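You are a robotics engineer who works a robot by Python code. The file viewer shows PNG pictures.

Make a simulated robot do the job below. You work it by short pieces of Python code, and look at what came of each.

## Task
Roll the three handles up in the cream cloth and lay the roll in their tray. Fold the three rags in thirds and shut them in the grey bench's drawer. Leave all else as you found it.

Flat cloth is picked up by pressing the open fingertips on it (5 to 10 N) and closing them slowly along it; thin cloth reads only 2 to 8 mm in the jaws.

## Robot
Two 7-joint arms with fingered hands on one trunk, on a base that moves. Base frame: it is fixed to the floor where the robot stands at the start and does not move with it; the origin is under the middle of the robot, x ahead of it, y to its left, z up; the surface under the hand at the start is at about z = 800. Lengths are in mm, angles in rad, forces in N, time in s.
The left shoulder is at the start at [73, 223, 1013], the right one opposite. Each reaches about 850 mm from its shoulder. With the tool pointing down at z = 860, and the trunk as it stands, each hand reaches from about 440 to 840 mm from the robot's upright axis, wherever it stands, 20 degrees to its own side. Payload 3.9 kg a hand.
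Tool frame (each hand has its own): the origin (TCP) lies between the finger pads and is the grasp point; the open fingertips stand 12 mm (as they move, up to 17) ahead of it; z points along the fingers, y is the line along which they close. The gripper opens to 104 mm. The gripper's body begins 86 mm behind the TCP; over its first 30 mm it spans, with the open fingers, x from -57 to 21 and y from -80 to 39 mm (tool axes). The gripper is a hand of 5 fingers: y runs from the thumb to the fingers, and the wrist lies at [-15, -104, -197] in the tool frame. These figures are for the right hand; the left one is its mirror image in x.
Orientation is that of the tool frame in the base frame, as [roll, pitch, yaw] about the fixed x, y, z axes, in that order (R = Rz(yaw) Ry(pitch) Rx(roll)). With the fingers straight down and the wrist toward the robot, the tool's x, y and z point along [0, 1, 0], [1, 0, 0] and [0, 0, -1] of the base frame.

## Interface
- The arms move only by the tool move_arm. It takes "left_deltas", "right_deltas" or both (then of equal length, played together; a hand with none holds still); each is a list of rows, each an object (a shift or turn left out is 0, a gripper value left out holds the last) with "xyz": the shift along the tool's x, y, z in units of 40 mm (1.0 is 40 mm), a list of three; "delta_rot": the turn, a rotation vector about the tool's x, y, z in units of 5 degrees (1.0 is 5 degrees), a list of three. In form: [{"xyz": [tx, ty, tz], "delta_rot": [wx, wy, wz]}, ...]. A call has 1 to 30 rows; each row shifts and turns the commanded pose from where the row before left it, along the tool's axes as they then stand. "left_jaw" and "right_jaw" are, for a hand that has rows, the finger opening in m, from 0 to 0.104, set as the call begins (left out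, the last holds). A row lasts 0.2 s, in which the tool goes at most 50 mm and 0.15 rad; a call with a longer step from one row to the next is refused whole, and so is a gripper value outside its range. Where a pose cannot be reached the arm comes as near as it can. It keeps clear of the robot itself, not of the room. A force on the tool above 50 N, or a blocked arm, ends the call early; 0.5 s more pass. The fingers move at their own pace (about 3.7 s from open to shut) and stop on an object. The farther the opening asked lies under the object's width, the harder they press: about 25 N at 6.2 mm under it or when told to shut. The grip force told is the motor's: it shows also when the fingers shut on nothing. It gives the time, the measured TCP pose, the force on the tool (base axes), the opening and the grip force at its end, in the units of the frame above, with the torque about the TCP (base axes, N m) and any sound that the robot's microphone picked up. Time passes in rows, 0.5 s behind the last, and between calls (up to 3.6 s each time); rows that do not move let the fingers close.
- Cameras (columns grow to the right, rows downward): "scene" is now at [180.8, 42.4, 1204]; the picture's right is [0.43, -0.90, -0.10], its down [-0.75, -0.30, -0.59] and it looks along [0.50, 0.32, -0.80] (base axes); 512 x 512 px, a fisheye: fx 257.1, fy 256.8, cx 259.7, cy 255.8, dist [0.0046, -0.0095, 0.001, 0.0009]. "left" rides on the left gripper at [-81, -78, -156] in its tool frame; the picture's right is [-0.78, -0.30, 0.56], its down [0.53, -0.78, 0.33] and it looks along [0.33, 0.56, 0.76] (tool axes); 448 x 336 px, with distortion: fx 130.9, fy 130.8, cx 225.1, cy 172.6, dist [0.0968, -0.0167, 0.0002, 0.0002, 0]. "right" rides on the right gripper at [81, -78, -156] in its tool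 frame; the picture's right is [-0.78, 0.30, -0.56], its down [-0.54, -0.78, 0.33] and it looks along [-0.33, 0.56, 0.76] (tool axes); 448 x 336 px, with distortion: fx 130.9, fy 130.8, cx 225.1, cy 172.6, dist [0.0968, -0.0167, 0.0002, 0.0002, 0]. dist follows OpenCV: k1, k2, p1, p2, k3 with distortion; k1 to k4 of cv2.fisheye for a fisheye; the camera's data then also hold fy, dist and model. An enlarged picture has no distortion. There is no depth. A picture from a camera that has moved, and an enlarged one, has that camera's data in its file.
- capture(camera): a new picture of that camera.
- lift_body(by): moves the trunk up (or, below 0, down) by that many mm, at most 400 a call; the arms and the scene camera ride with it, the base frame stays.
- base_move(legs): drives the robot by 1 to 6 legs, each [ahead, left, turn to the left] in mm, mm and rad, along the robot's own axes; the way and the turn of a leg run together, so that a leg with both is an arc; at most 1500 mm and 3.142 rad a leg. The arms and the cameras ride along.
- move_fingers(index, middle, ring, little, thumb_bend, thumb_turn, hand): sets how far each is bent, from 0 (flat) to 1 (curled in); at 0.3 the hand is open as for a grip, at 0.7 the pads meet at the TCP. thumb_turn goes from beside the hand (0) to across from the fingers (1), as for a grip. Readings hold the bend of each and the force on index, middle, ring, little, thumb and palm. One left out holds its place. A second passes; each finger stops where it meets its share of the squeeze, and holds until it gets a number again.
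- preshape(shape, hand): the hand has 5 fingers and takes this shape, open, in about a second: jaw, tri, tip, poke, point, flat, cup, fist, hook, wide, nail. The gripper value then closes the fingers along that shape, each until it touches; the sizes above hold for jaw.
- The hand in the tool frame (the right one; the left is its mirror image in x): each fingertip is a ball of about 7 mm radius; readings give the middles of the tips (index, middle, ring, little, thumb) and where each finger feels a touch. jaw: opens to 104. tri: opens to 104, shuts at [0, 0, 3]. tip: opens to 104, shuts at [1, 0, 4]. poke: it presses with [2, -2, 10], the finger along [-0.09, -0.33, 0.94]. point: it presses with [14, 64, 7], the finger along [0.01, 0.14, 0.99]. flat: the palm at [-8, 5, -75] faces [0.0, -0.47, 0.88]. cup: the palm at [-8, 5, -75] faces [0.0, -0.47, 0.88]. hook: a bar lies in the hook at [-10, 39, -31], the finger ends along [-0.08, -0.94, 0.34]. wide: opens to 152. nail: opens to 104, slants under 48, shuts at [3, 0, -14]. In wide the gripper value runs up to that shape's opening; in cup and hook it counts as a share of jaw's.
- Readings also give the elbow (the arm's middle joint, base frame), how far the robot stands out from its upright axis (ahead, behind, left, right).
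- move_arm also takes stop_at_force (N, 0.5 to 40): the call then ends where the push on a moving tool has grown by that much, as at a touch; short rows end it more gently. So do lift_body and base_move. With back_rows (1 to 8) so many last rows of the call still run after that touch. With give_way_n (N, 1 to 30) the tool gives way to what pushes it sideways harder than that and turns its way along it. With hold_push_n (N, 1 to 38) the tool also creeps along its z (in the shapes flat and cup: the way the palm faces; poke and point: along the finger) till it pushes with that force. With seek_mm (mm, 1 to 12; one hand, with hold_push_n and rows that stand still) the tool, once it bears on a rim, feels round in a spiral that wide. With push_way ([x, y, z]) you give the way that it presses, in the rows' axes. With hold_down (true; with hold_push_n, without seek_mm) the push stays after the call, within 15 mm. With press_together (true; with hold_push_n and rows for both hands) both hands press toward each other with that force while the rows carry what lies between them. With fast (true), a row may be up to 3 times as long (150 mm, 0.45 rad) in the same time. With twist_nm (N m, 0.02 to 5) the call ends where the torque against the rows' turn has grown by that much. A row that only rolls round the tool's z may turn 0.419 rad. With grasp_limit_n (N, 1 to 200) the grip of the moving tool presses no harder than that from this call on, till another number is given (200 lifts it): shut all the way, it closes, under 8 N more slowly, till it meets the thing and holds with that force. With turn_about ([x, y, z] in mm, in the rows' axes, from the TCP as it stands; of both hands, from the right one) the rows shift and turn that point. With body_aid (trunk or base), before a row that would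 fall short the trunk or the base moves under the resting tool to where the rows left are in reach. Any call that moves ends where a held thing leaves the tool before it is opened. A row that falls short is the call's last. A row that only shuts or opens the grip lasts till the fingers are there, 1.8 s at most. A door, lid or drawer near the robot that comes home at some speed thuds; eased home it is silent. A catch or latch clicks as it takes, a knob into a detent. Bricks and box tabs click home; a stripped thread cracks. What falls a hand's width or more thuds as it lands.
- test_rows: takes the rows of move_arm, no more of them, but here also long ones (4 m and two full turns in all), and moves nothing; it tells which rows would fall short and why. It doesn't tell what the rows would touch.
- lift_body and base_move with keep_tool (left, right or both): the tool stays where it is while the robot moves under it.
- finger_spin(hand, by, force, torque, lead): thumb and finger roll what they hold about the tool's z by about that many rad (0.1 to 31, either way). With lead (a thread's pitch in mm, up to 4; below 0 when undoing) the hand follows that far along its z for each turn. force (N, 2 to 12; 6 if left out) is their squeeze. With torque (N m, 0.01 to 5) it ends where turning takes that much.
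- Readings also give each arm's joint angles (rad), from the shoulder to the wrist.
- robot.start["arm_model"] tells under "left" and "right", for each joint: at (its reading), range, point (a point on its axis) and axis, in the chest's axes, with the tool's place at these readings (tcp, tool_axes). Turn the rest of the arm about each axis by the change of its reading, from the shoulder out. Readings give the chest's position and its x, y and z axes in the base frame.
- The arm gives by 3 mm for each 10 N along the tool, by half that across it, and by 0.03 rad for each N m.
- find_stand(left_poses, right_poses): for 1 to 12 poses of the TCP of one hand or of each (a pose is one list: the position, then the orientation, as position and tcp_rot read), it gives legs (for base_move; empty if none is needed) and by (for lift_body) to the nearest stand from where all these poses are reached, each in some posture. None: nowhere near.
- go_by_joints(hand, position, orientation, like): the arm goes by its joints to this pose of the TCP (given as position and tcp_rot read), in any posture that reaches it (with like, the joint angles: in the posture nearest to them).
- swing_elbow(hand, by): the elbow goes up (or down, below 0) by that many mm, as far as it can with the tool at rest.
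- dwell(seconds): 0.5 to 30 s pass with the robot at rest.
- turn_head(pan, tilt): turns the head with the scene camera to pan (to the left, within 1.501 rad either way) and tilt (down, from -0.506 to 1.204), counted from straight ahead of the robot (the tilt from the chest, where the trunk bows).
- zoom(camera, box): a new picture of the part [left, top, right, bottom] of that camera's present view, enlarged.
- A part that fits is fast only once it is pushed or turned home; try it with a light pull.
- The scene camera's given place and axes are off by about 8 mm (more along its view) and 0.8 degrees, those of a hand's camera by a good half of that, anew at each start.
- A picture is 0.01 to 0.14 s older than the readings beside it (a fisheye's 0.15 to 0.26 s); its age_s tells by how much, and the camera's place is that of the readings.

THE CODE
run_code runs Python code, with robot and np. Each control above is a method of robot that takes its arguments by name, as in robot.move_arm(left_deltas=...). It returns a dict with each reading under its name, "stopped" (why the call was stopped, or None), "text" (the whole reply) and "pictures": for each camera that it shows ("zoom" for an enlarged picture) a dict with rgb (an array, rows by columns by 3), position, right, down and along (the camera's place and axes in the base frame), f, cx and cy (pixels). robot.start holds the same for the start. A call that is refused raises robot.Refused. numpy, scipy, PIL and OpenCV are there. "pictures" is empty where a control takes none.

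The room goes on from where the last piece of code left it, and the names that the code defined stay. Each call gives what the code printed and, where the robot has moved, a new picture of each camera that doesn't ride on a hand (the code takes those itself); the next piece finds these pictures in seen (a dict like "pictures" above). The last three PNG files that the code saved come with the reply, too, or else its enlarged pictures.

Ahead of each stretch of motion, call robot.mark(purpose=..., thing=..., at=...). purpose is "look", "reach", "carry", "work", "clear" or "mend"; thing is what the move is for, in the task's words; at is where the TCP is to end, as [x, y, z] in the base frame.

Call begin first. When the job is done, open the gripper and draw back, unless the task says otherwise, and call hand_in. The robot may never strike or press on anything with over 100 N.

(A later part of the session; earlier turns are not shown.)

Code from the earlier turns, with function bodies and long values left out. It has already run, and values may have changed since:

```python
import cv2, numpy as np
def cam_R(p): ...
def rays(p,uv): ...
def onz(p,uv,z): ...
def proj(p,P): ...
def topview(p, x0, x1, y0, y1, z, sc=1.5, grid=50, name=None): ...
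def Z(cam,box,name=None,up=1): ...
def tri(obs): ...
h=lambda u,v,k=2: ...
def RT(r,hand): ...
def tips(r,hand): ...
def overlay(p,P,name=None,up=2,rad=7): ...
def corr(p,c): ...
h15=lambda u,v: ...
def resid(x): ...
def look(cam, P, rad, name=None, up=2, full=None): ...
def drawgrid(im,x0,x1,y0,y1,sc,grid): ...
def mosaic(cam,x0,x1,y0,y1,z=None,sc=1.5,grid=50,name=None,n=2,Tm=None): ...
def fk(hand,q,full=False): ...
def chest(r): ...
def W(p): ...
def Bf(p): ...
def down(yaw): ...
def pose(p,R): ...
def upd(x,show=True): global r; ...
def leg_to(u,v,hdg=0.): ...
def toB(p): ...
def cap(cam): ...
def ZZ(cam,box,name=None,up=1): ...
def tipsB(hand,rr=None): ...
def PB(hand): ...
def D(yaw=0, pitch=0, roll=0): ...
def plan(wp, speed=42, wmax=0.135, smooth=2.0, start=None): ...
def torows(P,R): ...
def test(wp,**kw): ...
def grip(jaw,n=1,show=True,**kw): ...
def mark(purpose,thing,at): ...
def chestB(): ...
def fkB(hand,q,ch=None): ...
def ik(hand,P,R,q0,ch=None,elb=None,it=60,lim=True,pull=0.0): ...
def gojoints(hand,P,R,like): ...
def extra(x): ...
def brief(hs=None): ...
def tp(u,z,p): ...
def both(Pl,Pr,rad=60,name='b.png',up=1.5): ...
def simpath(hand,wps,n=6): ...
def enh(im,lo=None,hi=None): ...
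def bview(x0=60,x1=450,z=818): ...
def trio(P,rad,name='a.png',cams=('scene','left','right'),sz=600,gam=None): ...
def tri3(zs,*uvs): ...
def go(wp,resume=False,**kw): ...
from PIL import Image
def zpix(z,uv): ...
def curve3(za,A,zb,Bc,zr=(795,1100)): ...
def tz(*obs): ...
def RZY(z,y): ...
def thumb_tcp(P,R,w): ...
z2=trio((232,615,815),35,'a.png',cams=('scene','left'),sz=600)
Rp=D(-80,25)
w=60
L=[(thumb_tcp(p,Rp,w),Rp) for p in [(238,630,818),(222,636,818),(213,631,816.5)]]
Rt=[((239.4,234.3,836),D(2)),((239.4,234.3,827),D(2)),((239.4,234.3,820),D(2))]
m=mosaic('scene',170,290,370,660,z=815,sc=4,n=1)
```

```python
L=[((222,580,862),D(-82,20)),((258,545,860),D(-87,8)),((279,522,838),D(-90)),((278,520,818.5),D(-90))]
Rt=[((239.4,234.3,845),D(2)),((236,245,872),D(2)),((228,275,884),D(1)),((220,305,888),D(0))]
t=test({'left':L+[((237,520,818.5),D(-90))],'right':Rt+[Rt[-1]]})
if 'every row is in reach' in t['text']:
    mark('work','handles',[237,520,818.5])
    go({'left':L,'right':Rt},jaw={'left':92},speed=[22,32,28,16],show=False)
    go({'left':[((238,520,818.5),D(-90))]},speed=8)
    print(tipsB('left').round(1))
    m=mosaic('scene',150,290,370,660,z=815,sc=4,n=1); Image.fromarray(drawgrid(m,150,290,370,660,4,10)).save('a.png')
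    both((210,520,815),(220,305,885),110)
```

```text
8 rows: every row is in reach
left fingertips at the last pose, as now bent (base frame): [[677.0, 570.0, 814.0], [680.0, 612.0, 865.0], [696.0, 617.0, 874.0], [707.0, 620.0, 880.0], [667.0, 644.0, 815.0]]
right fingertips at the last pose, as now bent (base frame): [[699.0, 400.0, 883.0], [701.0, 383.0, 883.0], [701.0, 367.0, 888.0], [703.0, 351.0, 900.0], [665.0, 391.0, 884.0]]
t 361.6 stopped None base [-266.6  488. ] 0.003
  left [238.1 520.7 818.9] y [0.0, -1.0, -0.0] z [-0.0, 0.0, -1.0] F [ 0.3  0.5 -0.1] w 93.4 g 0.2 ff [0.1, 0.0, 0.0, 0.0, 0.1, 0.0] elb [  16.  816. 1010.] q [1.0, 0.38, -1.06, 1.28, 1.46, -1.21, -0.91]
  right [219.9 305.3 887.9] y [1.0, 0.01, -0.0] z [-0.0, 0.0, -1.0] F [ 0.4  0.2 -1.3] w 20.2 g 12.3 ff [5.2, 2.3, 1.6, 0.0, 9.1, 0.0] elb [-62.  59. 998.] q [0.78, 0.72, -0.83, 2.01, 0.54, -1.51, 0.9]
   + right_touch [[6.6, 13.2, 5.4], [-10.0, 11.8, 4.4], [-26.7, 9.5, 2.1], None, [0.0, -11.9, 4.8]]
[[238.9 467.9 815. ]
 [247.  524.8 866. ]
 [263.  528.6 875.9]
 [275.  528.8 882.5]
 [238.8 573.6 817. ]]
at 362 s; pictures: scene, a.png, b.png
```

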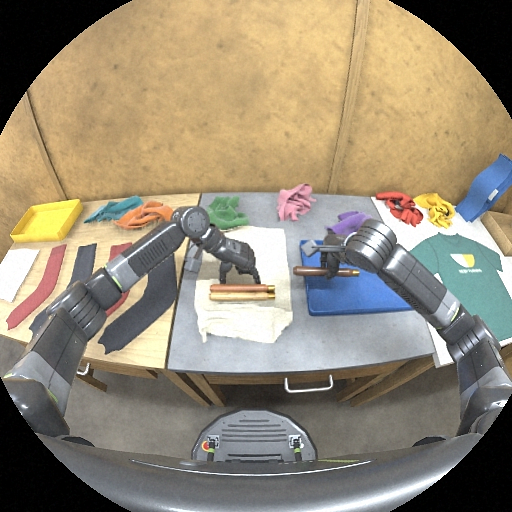

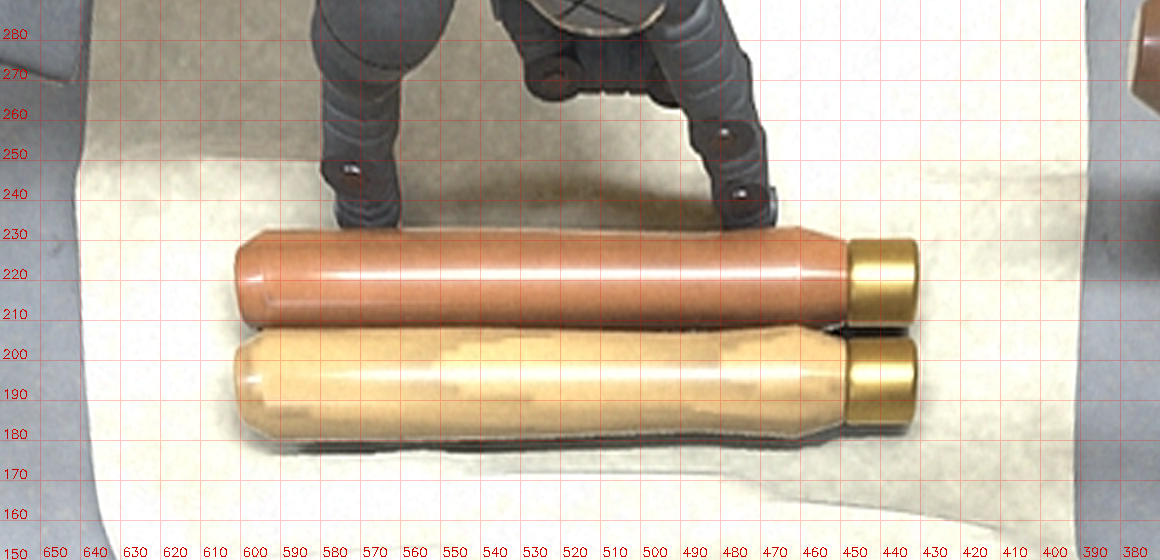

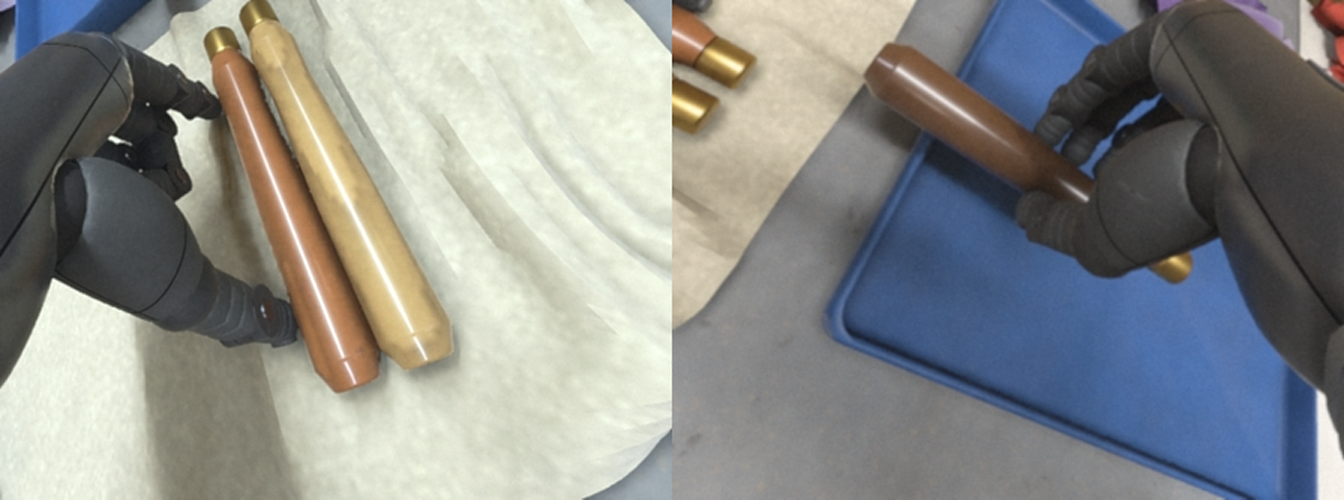

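```python
m=mosaic('scene',40,500,360,690,z=803,sc=2.2,n=1); Image.fromarray(drawgrid((255*(m/255.)**2).astype(np.uint8),40,500,360,690,2.2,50)).save('a.png')
z1=trio((220,305,885),100,'b.png',cams=('scene','right'),sz=600)
z2=trio((120,520,805),130,'c.png',cams=('left',),sz=800)
```

```text
offsets [   0  600 1407]
offsets [   0 1076]
at 362 s; pictures: a.png, b.png, c.png
```

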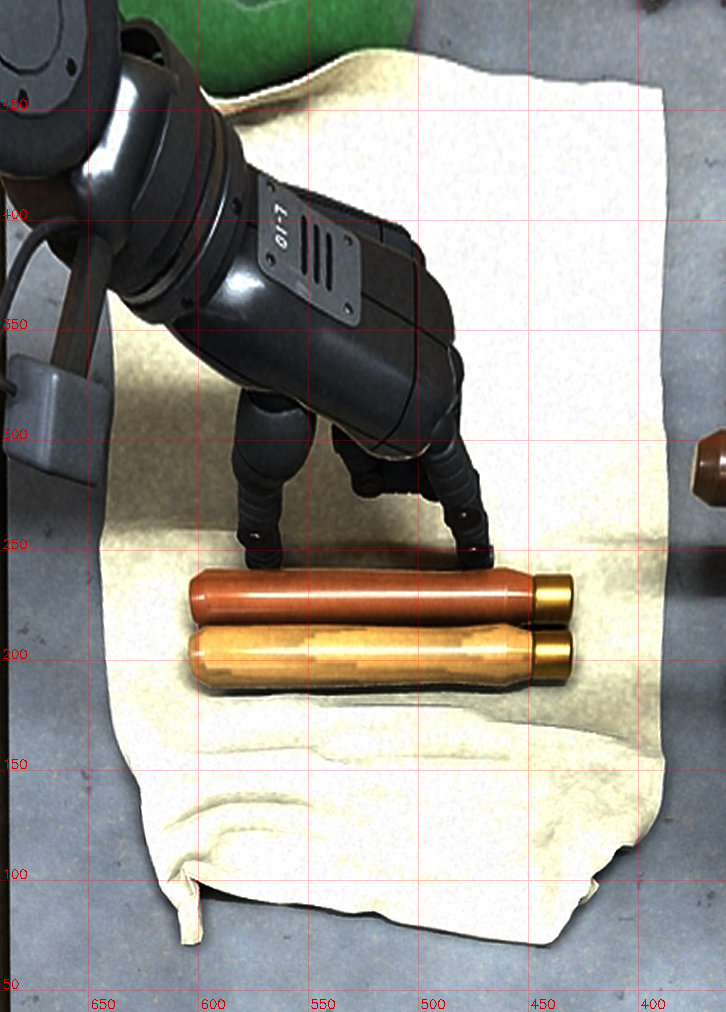

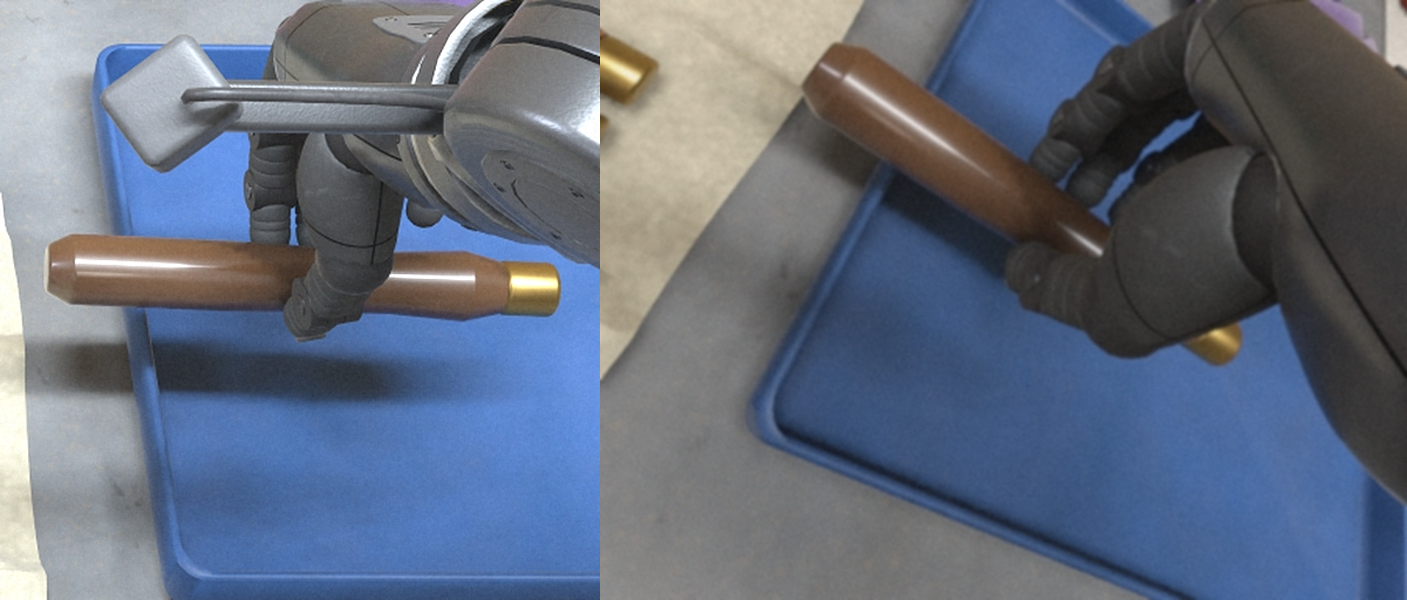

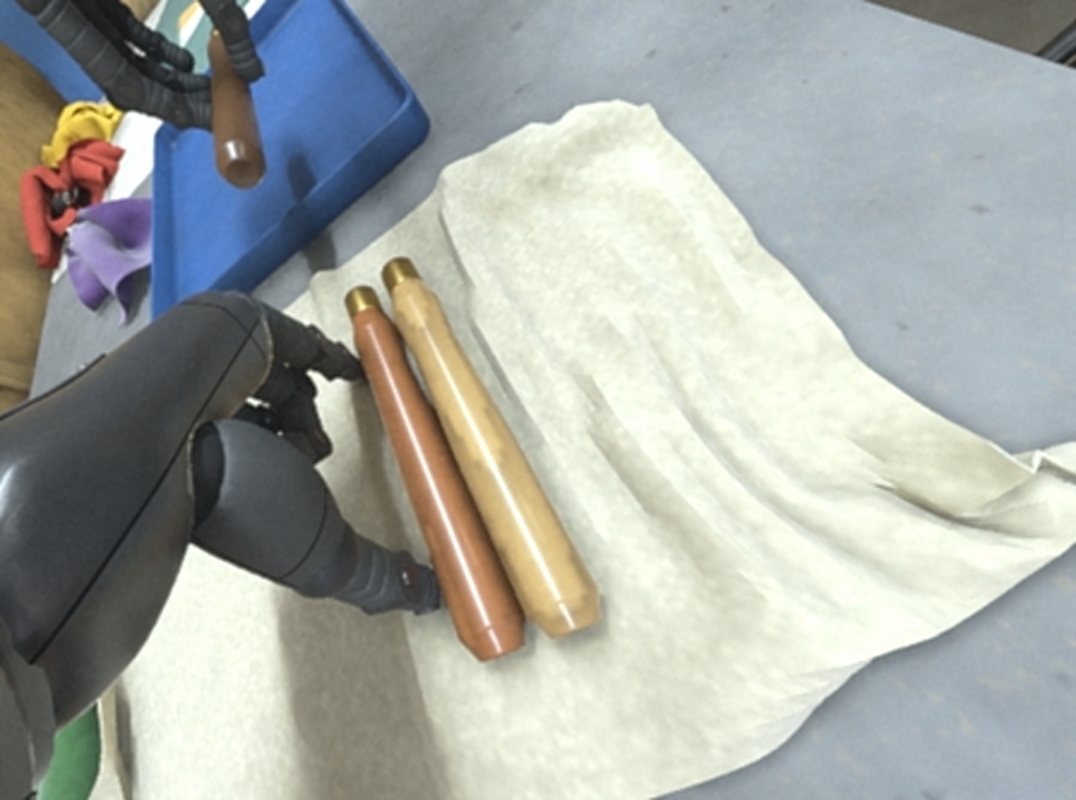

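```python
print(tri3(z1,(48,269),(817,70))); print(tri3(z1,(556,289),(1226,350)))
print(tz((z1[0],(48,269)),(z2[0],(240,172))))
print(onz(z1[0],zpix(z1[0],[(48,269),(556,289)]),883.3).round(1))
m=mosaic('scene',40,170,370,660,z=805,sc=4,n=1); Image.fromarray(drawgrid((255*(m/255.)**3).astype(np.uint8),40,170,370,660,4,10)).save('b.png')
```

```text
(array([225.8, 387.5, 880.1]), array([0.7, 0.7]))
(array([213.6, 220.7, 884.5]), array([0.4, 0.4]))
(array([224.9, 388.5, 883.4]), array([1., 1.]))
[[223.8 388.6 883.3]
 [215.  219.7 883.3]]
at 362 s; pictures: b.png
```

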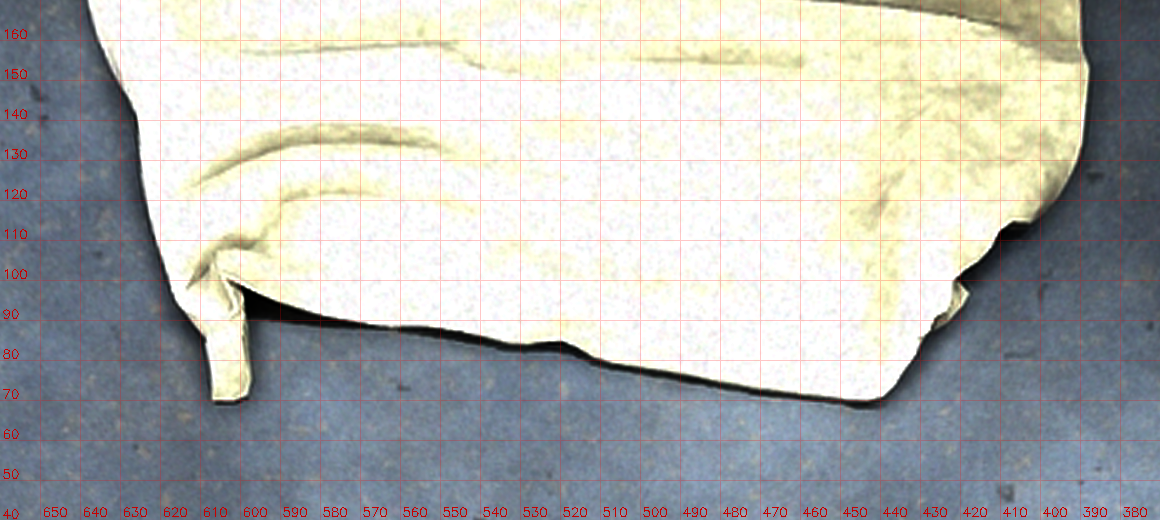

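```python
L=[((243,523,850),D(-90)),((225,590,868),D(-90)),((180,680,868),D(-90)),((150,708,865),D(-90)),((135,716,862),D(-90))]
Rt=[((219,312,888),D(0.5)),((216,350,888),D(1.5)),((212,430,882),D(3)),((208.5,495,870),D(3.8)),((207.7,517.5,853),D(3.8))]
t=test({'left':L,'right':Rt})
if 'every row is in reach' in t['text']:
    mark('carry','handles',[207.7,517.5,842])
    go({'left':L,'right':Rt},jaw={'left':38},speed=[24,42,42,32,18])
    z1=trio((207,517,830),100,'a.png',cams=('scene','left'),sz=650)
    look('right',(207,540,830),90,'b.png')
```

```text
10 rows: every row is in reach
left fingertips at the last pose, as now bent (base frame): [[553.0, 736.0, 858.0], [555.0, 793.0, 909.0], [570.0, 799.0, 919.0], [581.0, 802.0, 925.0], [540.0, 841.0, 859.0]]
right fingertips at the last pose, as now bent (base frame): [[659.0, 610.0, 848.0], [662.0, 595.0, 849.0], [664.0, 576.0, 851.0], [667.0, 562.0, 864.0], [627.0, 598.0, 849.0]]
t 365.3 stopped None base [-266.6  488. ] 0.003
  left [135.2 716.  861.7] y [-0.0, -1.0, 0.0] z [-0.0, -0.0, -1.0] F [-0.1  0.3 -0.1] w 38.1 g 0.0 ff [0.1, 0.1, 0.1, 0.0, 0.0, 0.0] elb [-107.  979. 1049.] q [0.79, 1.01, -0.86, 1.79, 1.71, -1.27, -1.02]
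  right [208.8 517.7 851.7] y [1.0, 0.06, -0.0] z [-0.0, -0.0, -1.0] F [ 0.2 -0.2 -1.1] w 20.2 g 12.5 ff [6.1, 1.7, 1.5, 0.0, 9.3, 0.0] elb [ -0. 224. 962.] q [0.86, 0.18, -1.1, 1.74, 0.25, -1.62, 1.07]
   + right_touch [[6.0, 12.9, 5.1], [-10.9, 10.9, 5.0], [-26.5, 10.1, 1.7], None, [-0.6, -11.4, 3.6]]
offsets [   0  650 1524]
at 365 s; pictures: scene, a.png, b.png
```

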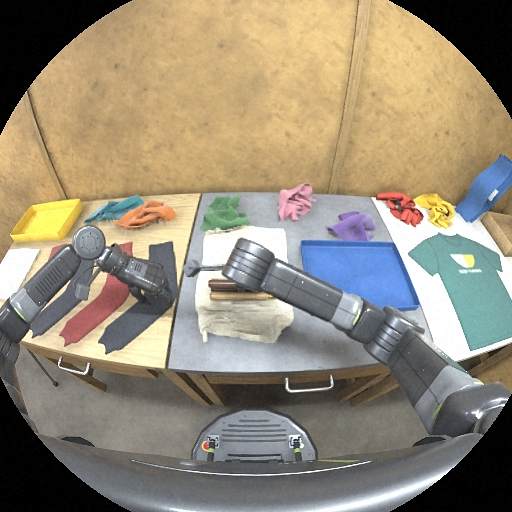

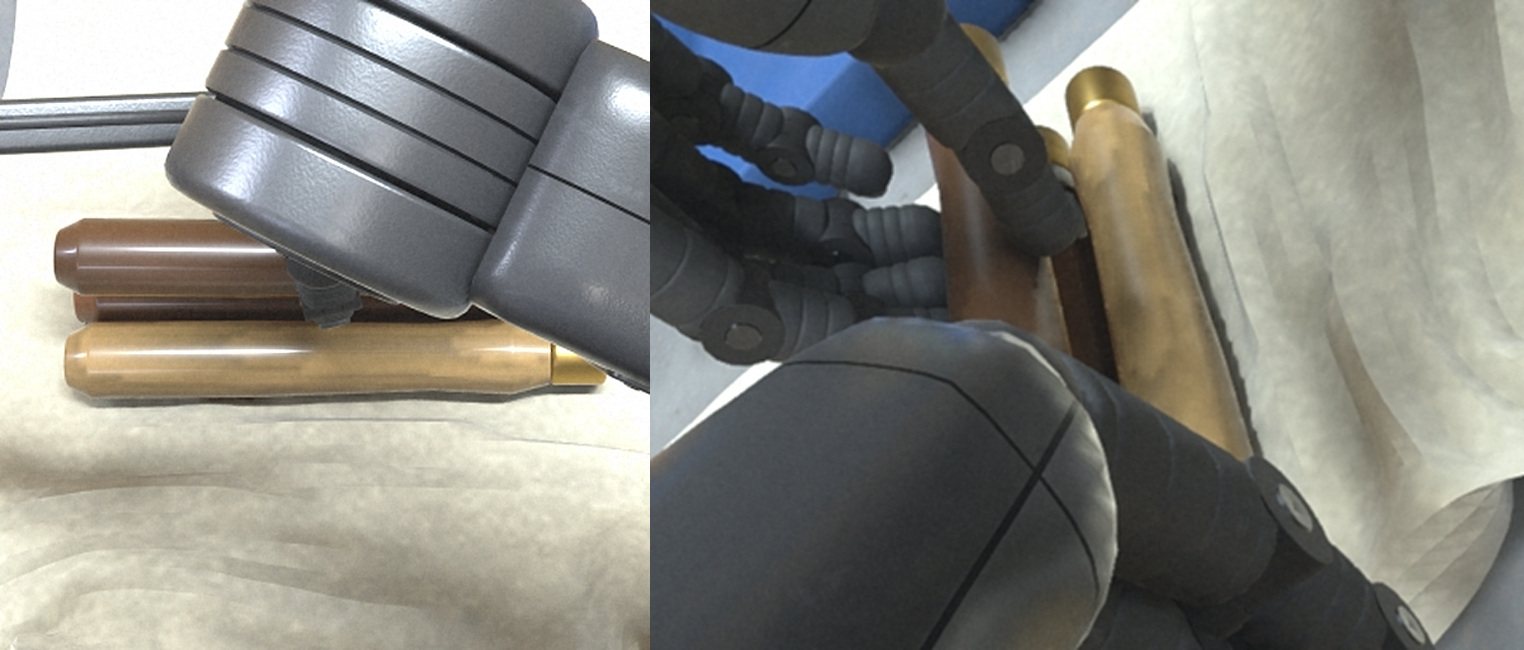

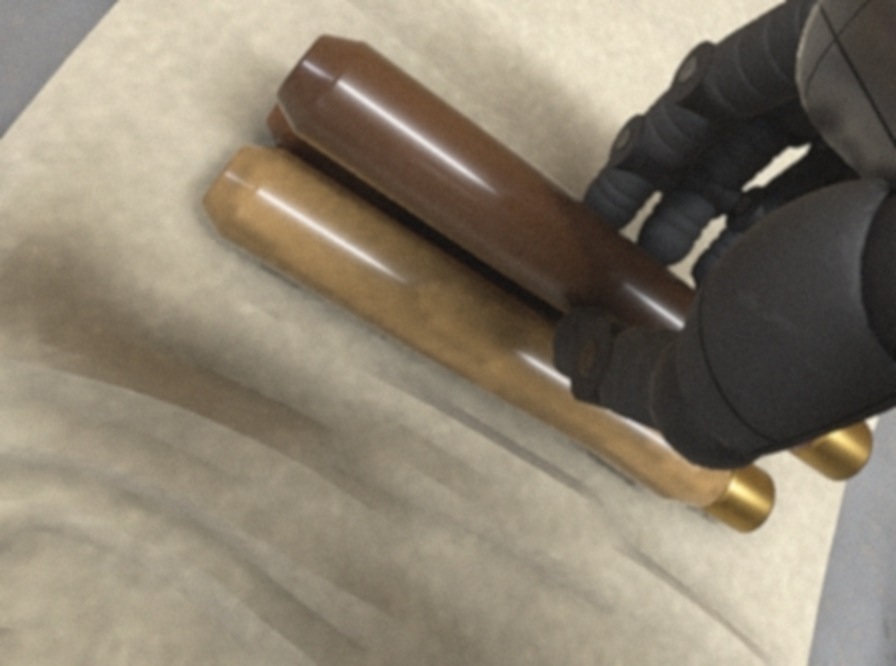

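```python
go({'right':[((207.6,517.5,840.5),D(3.8))]},speed=3,stop_at_force=1.6)
z1=trio((207,570,830),50,'a.png',cams=('scene','right'),sz=600)
```

```text
t 366.9 stopped None base [-266.6  488. ] 0.003
  left [135.2 716.1 861.6] y [-0.01, -1.0, 0.0] z [-0.0, -0.0, -1.0] F [0.1 0.2 0. ] w 38.1 g 0.0 ff [0.0, 0.0, 0.0, 0.0, 0.0, 0.0] elb [-107.  979. 1049.] q [0.79, 1.0, -0.86, 1.79, 1.72, -1.27, -1.02]
  right [207.8 517.3 840.6] y [1.0, 0.06, -0.0] z [-0.0, -0.0, -1.0] F [ 0.3 -0.2 -0.4] w 19.5 g 11.7 ff [5.8, 1.5, 1.5, 0.0, 9.0, 0.0] elb [ -5. 223. 958.] q [0.84, 0.18, -1.11, 1.73, 0.24, -1.6, 1.07]
   + right_touch [[5.9, 11.9, 4.3], [-10.4, 11.1, 5.8], [-27.4, 10.7, 1.7], None, [0.9, -11.8, 5.0]]
offsets [   0  600 1407]
at 367 s; pictures: scene, a.png
```

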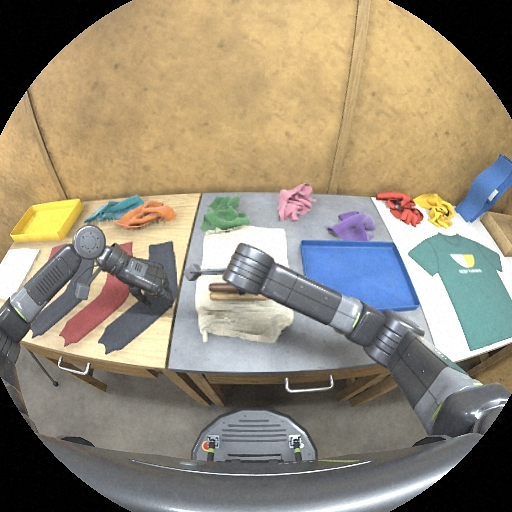

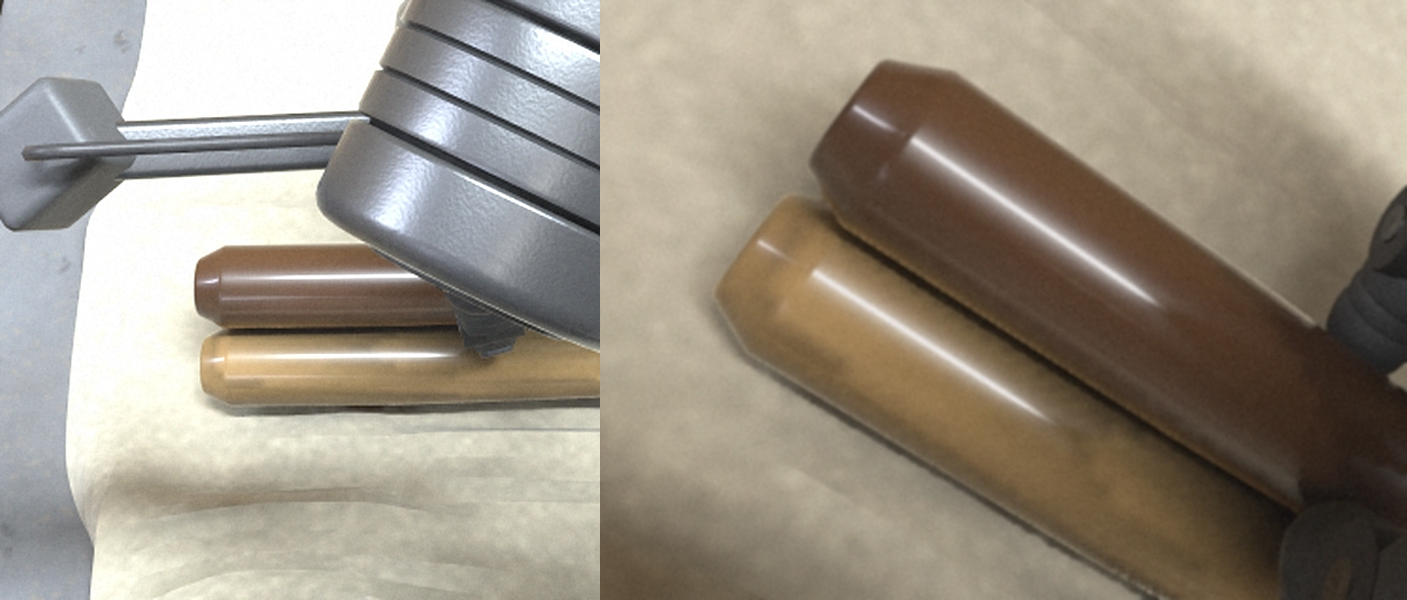

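```python
mark('clear','handles',[200,500,880])
grip({'right':36},n=2,show=False)
L=[((134,715,862),D(-90)),((128,700,862),D(-90)),((114,650,860),D(-92)),((104,599,846),D(-94))]
Rt=[((207,516,872),D(4)),((175,490,885),D(30)),((120,474,875),D(62)),((86,474,858),D(80))]
t=test({'left':L,'right':Rt})
if 'every row is in reach' in t['text']:
    mark('reach','cream cloth',[86,474,813])
    go({'left':L,'right':Rt},jaw={'right':44},speed=[20,36,36,30],resume=True,show=False)
    upd(robot.preshape(shape='tip',hand='right'),False); brief()
    z1=trio((160,520,815),120,'a.png',cams=('scene',),sz=900)
    both((100,600,810),(90,470,810),70)
```

```text
13 rows: every row is in reach
left fingertips at the last pose, as now bent (base frame): [[532.0, 642.0, 842.0], [539.0, 673.0, 893.0], [555.0, 677.0, 901.0], [566.0, 678.0, 908.0], [529.0, 695.0, 843.0]]
right fingertips at the last pose, as now bent (base frame): [[523.0, 568.0, 854.0], [539.0, 566.0, 854.0], [557.0, 567.0, 857.0], [572.0, 568.0, 870.0], [526.0, 517.0, 855.0]]
t 373.0 stopped None base [-266.6  488. ] 0.003
  left [104.3 598.7 846.3] y [-0.07, -1.0, -0.0] z [-0.0, 0.0, -1.0] F [0.1 0.6 0. ] w 38.1 g 0.0 ff [0.1, 0.0, 0.0, 0.0, 0.0, 0.0] elb [ -69.  931. 1011.] q [0.8, 0.79, -0.97, 1.92, 1.49, -1.23, -0.76]
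  right [ 85.7 474.1 858. ] y [0.17, 0.99, -0.0] z [0.0, -0.0, -1.0] F [ 0.4 -0.2 -0.3] w 102.4 g 0.1 ff [0.0, 0.0, 0.0, 0.0, 0.0, 0.0] elb [-29.  93. 999.] q [0.88, 0.61, -1.14, 2.04, 1.13, -1.16, -0.16]
offsets [  0 900]
at 373 s; pictures: scene, a.png, b.png
```

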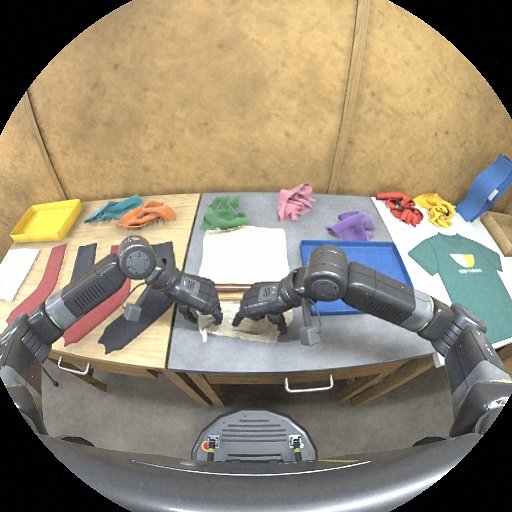

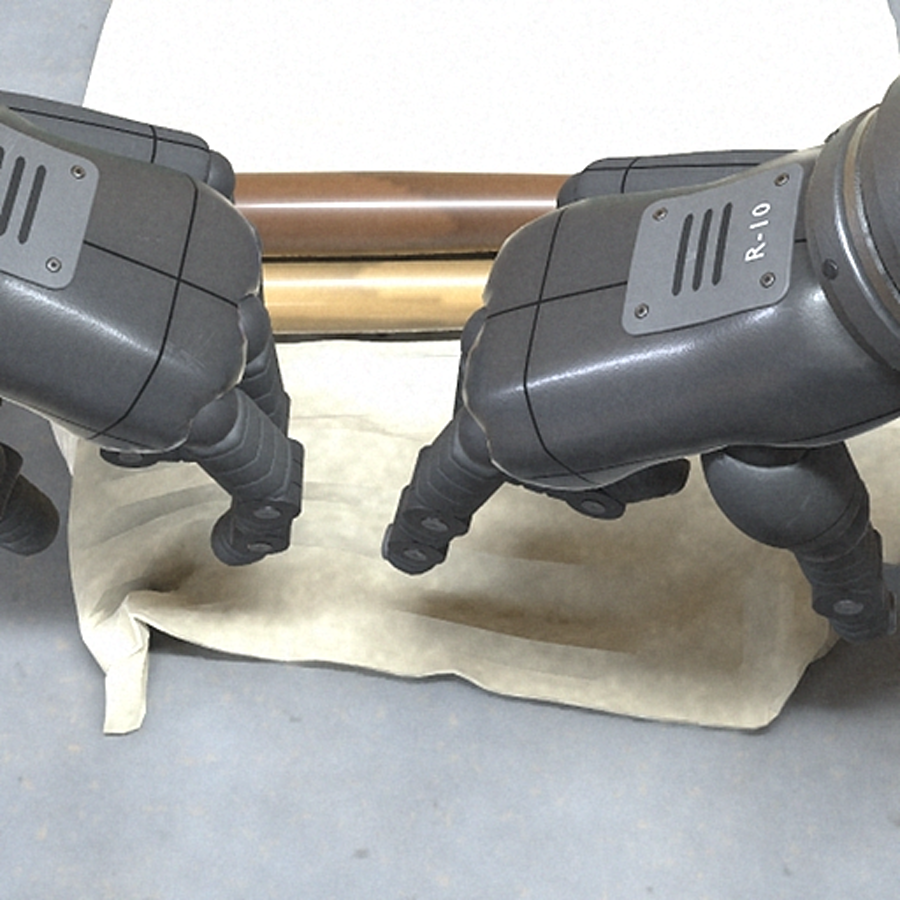

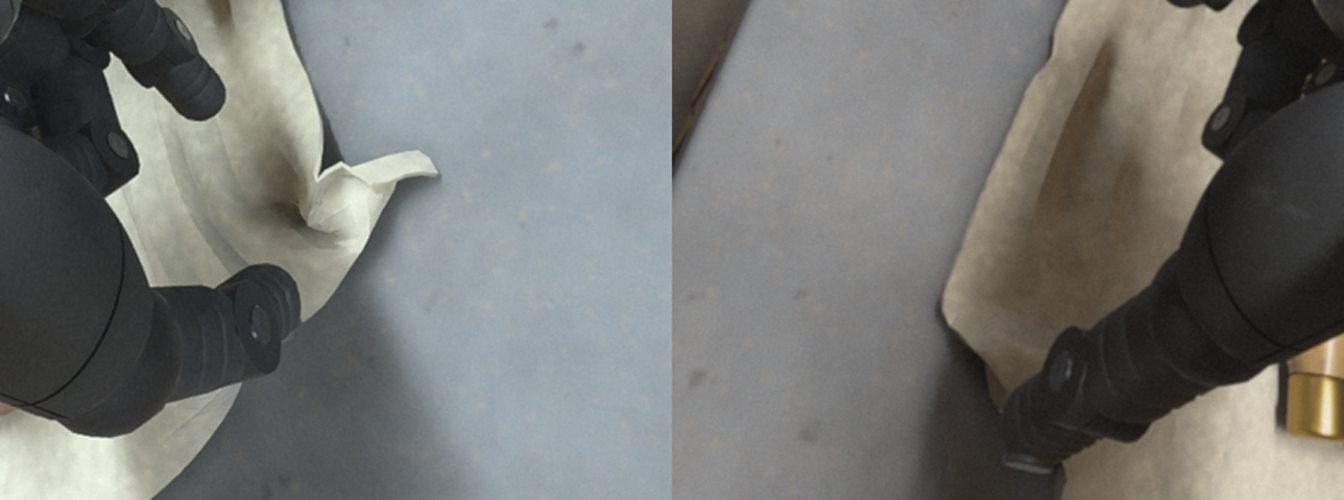

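```python
go({'left':[((100,598,816),D(-94))],'right':[((86,473,817),D(80))]},jaw={'right':44,'left':38},speed=6,show=False)
grip({'left':38,'right':44},n=4,hold_push_n=6)
print(tipsB('left').round(1)[[0,4]]); print(tipsB('right').round(1)[[0,4]])
both((100,598,805),(86,473,805),55)
```

```text
t 376.6 stopped None base [-266.6  488. ] 0.003
  left [ 99.9 597.4 812.1] y [-0.07, -1.0, 0.01] z [-0.0, -0.01, -1.0] F [-0.9  0.6  5.4] w 38.4 g 0.0 ff [0.0, 0.0, 0.0, 0.0, 1.5, 0.0] elb [-78. 929. 998.] q [0.74, 0.78, -1.0, 1.88, 1.45, -1.17, -0.81]
  right [ 86.1 474.1 812.1] y [0.18, 0.98, -0.0] z [0.0, -0.0, -1.0] F [ 0.3 -0.6  7.2] w 44.2 g 0.0 ff [0.0, 0.0, 0.0, 0.0, 0.0, 0.0] elb [-43.  94. 982.] q [0.81, 0.6, -1.18, 1.97, 1.07, -1.07, -0.22]
   + left_mean force [-0.36, 0.5, 3.7]
   + left_touch [None, None, None, None, [-4.4, -30.8, 12.0]]
   + right_mean force [0.48, -0.44, 3.79]
[[ 98.3 572.1 807.4]
 [102.1 624.4 808.5]]
[[ 91.6 502.9 807.8]
 [ 81.3 444.4 808.9]]
at 377 s; pictures: scene, b.png
```

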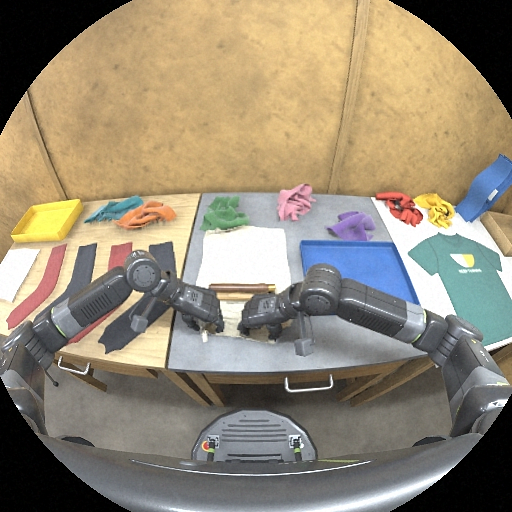

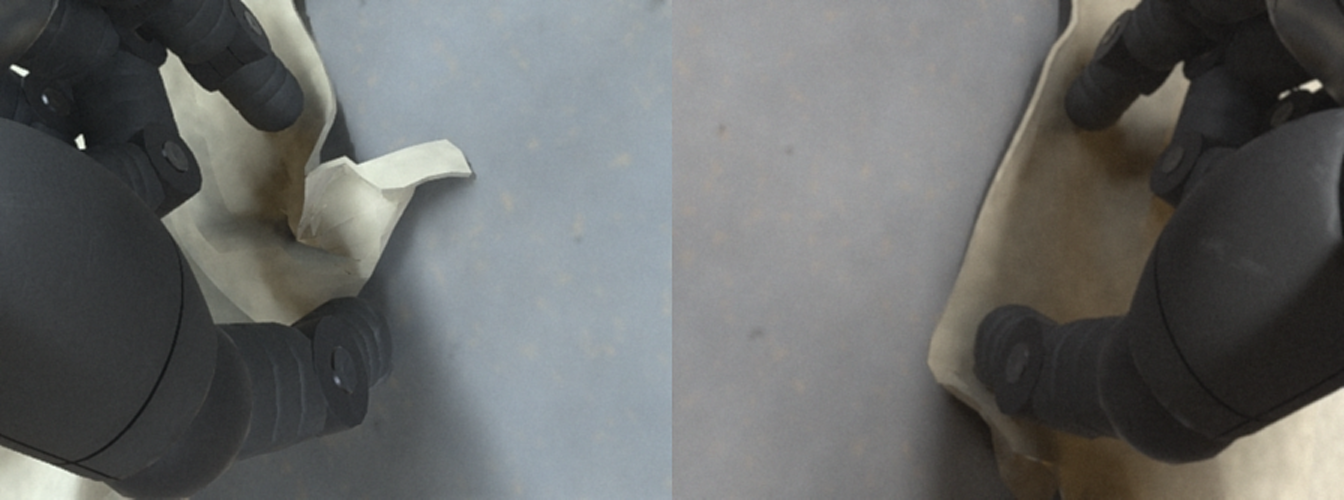

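```python
mark('work','cream cloth',[87,483,813])
rows=[{'xyz':[0,1.1/40,0]}]*8+[{'xyz':[0,0,0]}]*3
x=robot.move_arm(left_deltas=rows,right_deltas=rows,left_jaw=0.0,right_jaw=0.0,hold_push_n=5,grasp_limit_n=20); upd(x,False); brief()
both((100,590,805),(86,480,805),55)
```

```text
t 379.3 stopped None base [-266.6  488. ] 0.003
  left [ 99.3 588.  813.5] y [-0.07, -1.0, 0.01] z [-0.0, -0.01, -1.0] F [-0.7 -1.9  5.5] w 0.0 g 19.6 ff [0.0, 0.0, 0.0, 0.0, 0.0, 0.0] elb [-74. 923. 996.] q [0.75, 0.76, -1.0, 1.88, 1.43, -1.17, -0.79]
  right [ 87.7 483.4 812.5] y [0.18, 0.98, 0.0] z [0.0, 0.0, -1.0] F [0.4 2.9 2.7] w 2.6 g 19.9 ff [0.0, 0.0, 0.1, 0.0, 0.1, 0.0] elb [-39. 101. 979.] q [0.81, 0.58, -1.18, 1.96, 1.06, -1.07, -0.21]
at 379 s; pictures: scene, b.png
```

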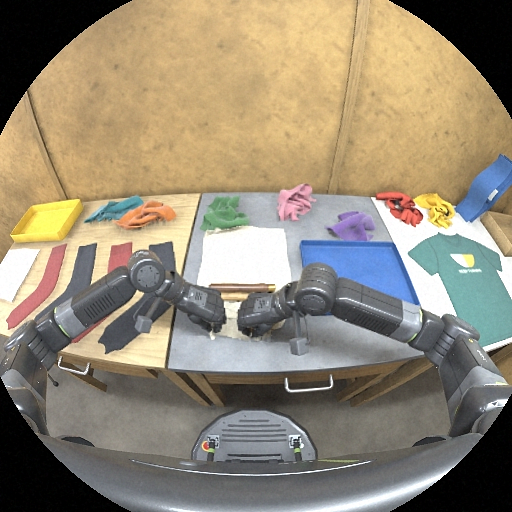

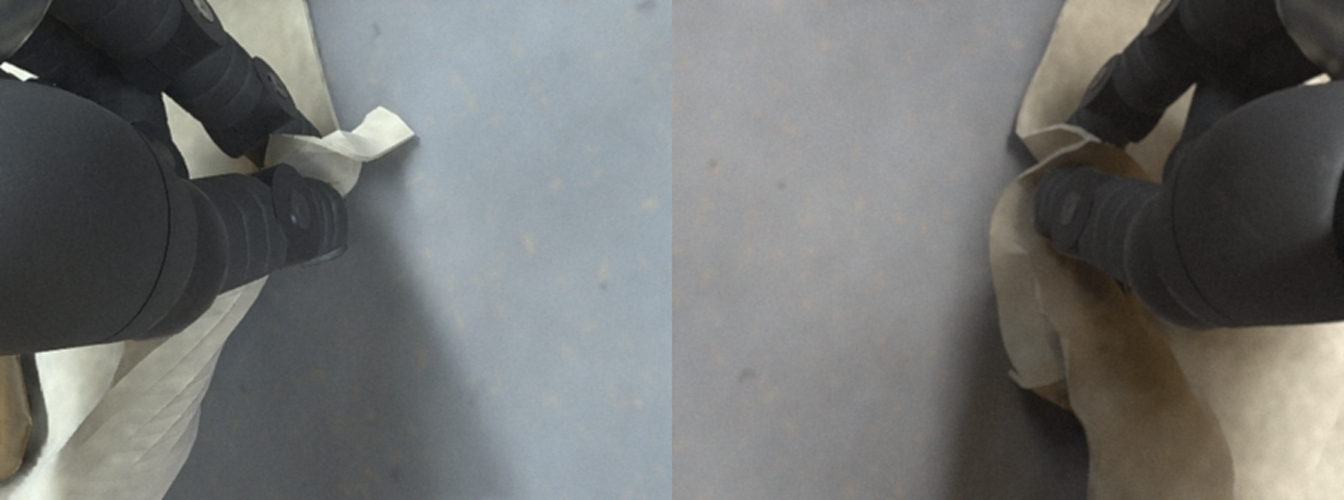

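```python
wp={'left':[((92,589,820),D(-93)),((60,594,821),D(-92)),((24,596,821),D(-90))],
    'right':[((80,487,820),D(81)),((48,492,821),D(84)),((10,494,821),D(86))]}
t=test(wp)
if 'every row is in reach' in t['text']:
    mark('work','cream cloth',[10,494,821])
    go(wp,speed=[10,13,11])
    m=mosaic('scene',0,500,360,690,z=803,sc=2,n=1); Image.fromarray(drawgrid((255*(m/255.)**2).astype(np.uint8),0,500,360,690,2,50)).save('a.png')
    both((120,590,820),(120,450,820),100)
```

```text
4 rows: every row is in reach
left fingertips at the last pose, as now bent (base frame): [[451.0, 647.0, 811.0], [460.0, 661.0, 869.0], [475.0, 667.0, 877.0], [486.0, 669.0, 883.0], [451.0, 661.0, 813.0]]
right fingertips at the last pose, as now bent (base frame): [[449.0, 564.0, 815.0], [460.0, 549.0, 869.0], [476.0, 546.0, 876.0], [487.0, 545.0, 882.0], [450.0, 550.0, 817.0]]
t 381.8 stopped None base [-266.6  488. ] 0.003
  left [ 24.2 597.4 818.1] y [-0.0, -1.0, -0.0] z [0.01, 0.0, -1.0] F [-0.4 -2.4  0.1] w 0.0 g 19.1 ff [0.0, 0.1, 0.0, 0.0, 0.0, 0.0] elb [-120.  959. 1005.] q [0.62, 0.91, -1.01, 2.18, 1.29, -1.09, -0.57]
  right [  9.5 493.2 819.3] y [0.07, 1.0, -0.0] z [-0.01, -0.0, -1.0] F [ 1.5  2.7 -0.7] w 3.2 g 20.3 ff [0.1, 0.0, 0.0, 0.1, 0.0, 0.0] elb [-54.  97. 969.] q [0.76, 0.59, -1.24, 2.16, 0.97, -1.13, -0.13]
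at 382 s; pictures: scene, a.png, b.png
```

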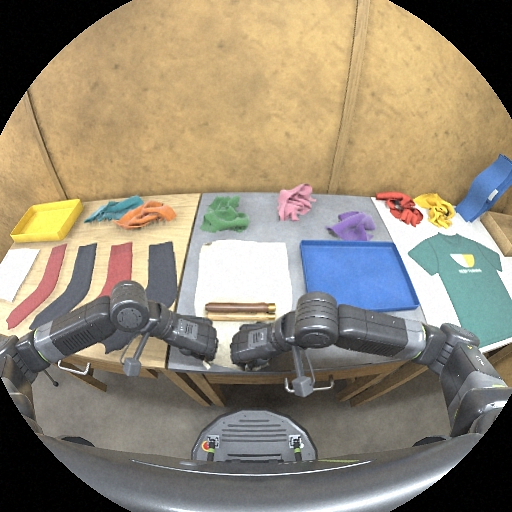

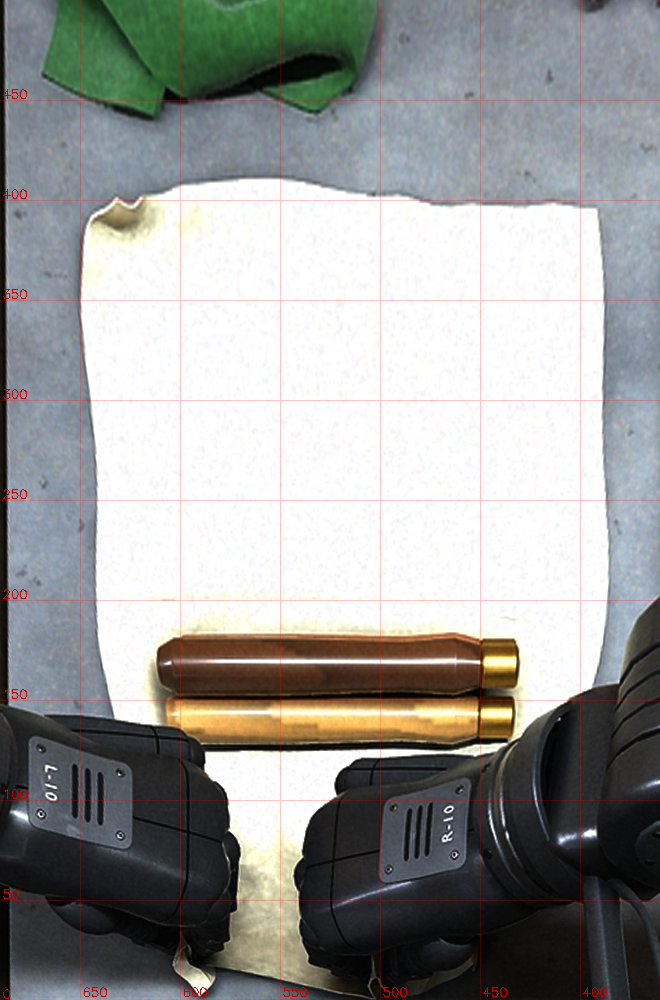

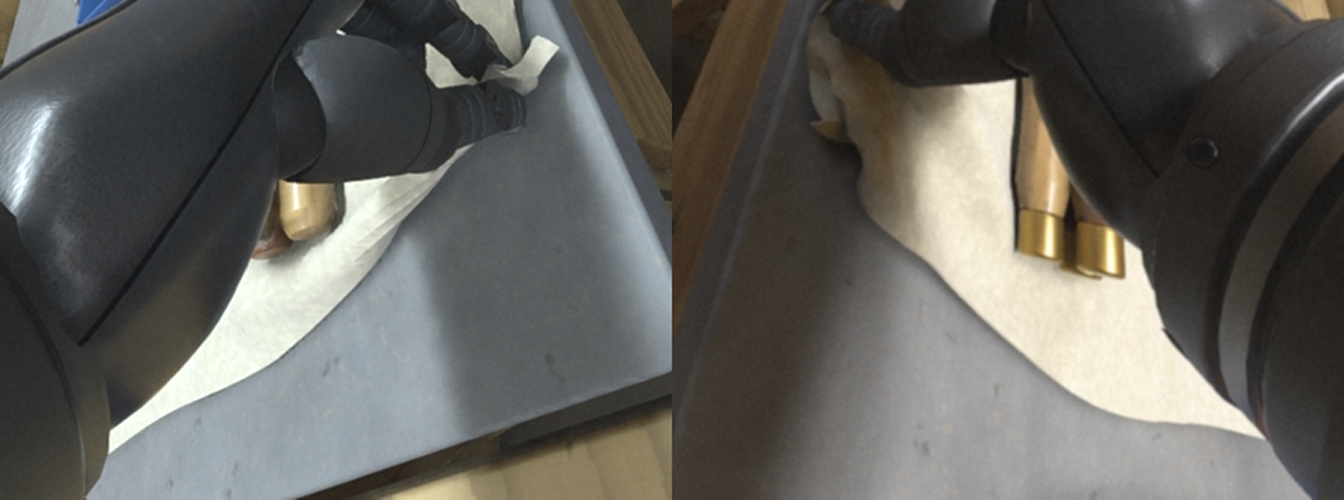

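```python
m=mosaic('scene',110,190,400,640,z=815.7,sc=5,n=1); a=drawgrid(m,110,190,400,640,5,10)
m=mosaic('scene',110,190,400,640,z=837,sc=5,n=1); b=drawgrid(m,110,190,400,640,5,10)
Image.fromarray(np.vstack([a,b])).save('a.png')
```

```text
at 382 s; pictures: a.png
```

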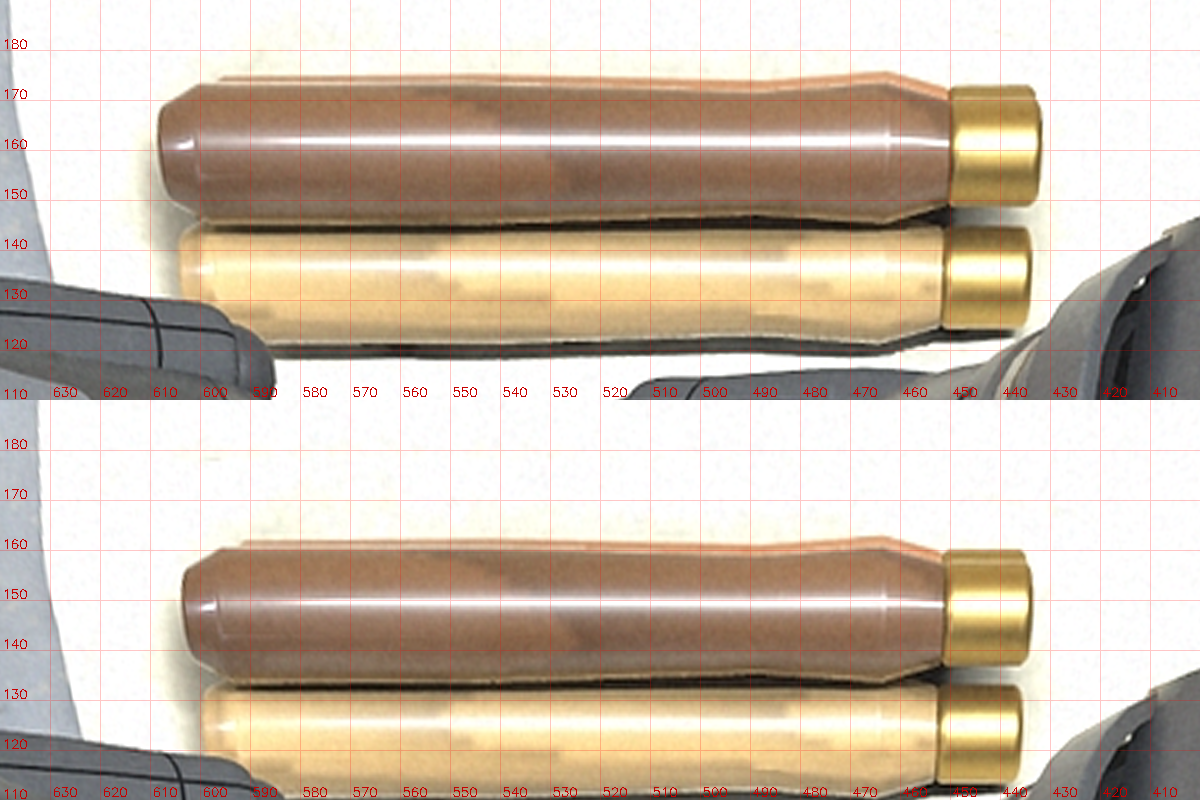

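```python
wp={'left':[((50,595,860),D(-90)),((85,594,888),D(-90)),((125,594,894),D(-90)),((155,594,882),D(-90)),((171,594,860),D(-90))],
    'right':[((38,493,862),D(87)),((80,492,896),D(88)),((125,492,903),D(90)),((162,492,887),D(90)),((180,492,858),D(90))]}
t=test(wp)
if 'every row is in reach' in t['text']:
    mark('work','cream cloth',[180,492,858])
    go(wp,speed=[22,22,20,16,12])
    look('scene',(150,520,830),150,'a.png')
    both((155,600,830),(155,450,830),80)
```

```text
8 rows: every row is in reach
left fingertips at the last pose, as now bent (base frame): [[598.0, 662.0, 853.0], [605.0, 676.0, 918.0], [622.0, 681.0, 925.0], [633.0, 683.0, 930.0], [597.0, 677.0, 855.0]]
right fingertips at the last pose, as now bent (base frame): [[617.0, 585.0, 853.0], [629.0, 571.0, 916.0], [645.0, 571.0, 923.0], [657.0, 571.0, 927.0], [619.0, 571.0, 855.0]]
t 385.5 stopped None base [-266.6  488. ] 0.003
  left [171.8 594.3 859.4] y [0.0, -1.0, -0.0] z [-0.01, 0.0, -1.0] F [-0.1 -0.3  0.3] w 0.0 g 19.6 ff [0.0, 0.1, 0.1, 0.0, 0.0, 0.0] elb [ -34.  901. 1013.] q [0.9, 0.67, -0.94, 1.7, 1.5, -1.29, -0.79]
  right [180.9 492.  857.3] y [-0.0, 1.0, -0.0] z [0.0, -0.0, -1.0] F [ 0.1  0.7 -0.4] w 3.2 g 19.6 ff [0.0, 0.1, 0.0, 0.0, 0.1, 0.0] elb [  14.  147. 1013.] q [1.01, 0.42, -1.1, 1.58, 1.39, -1.21, -0.62]
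at 385 s; pictures: scene, a.png, b.png
```

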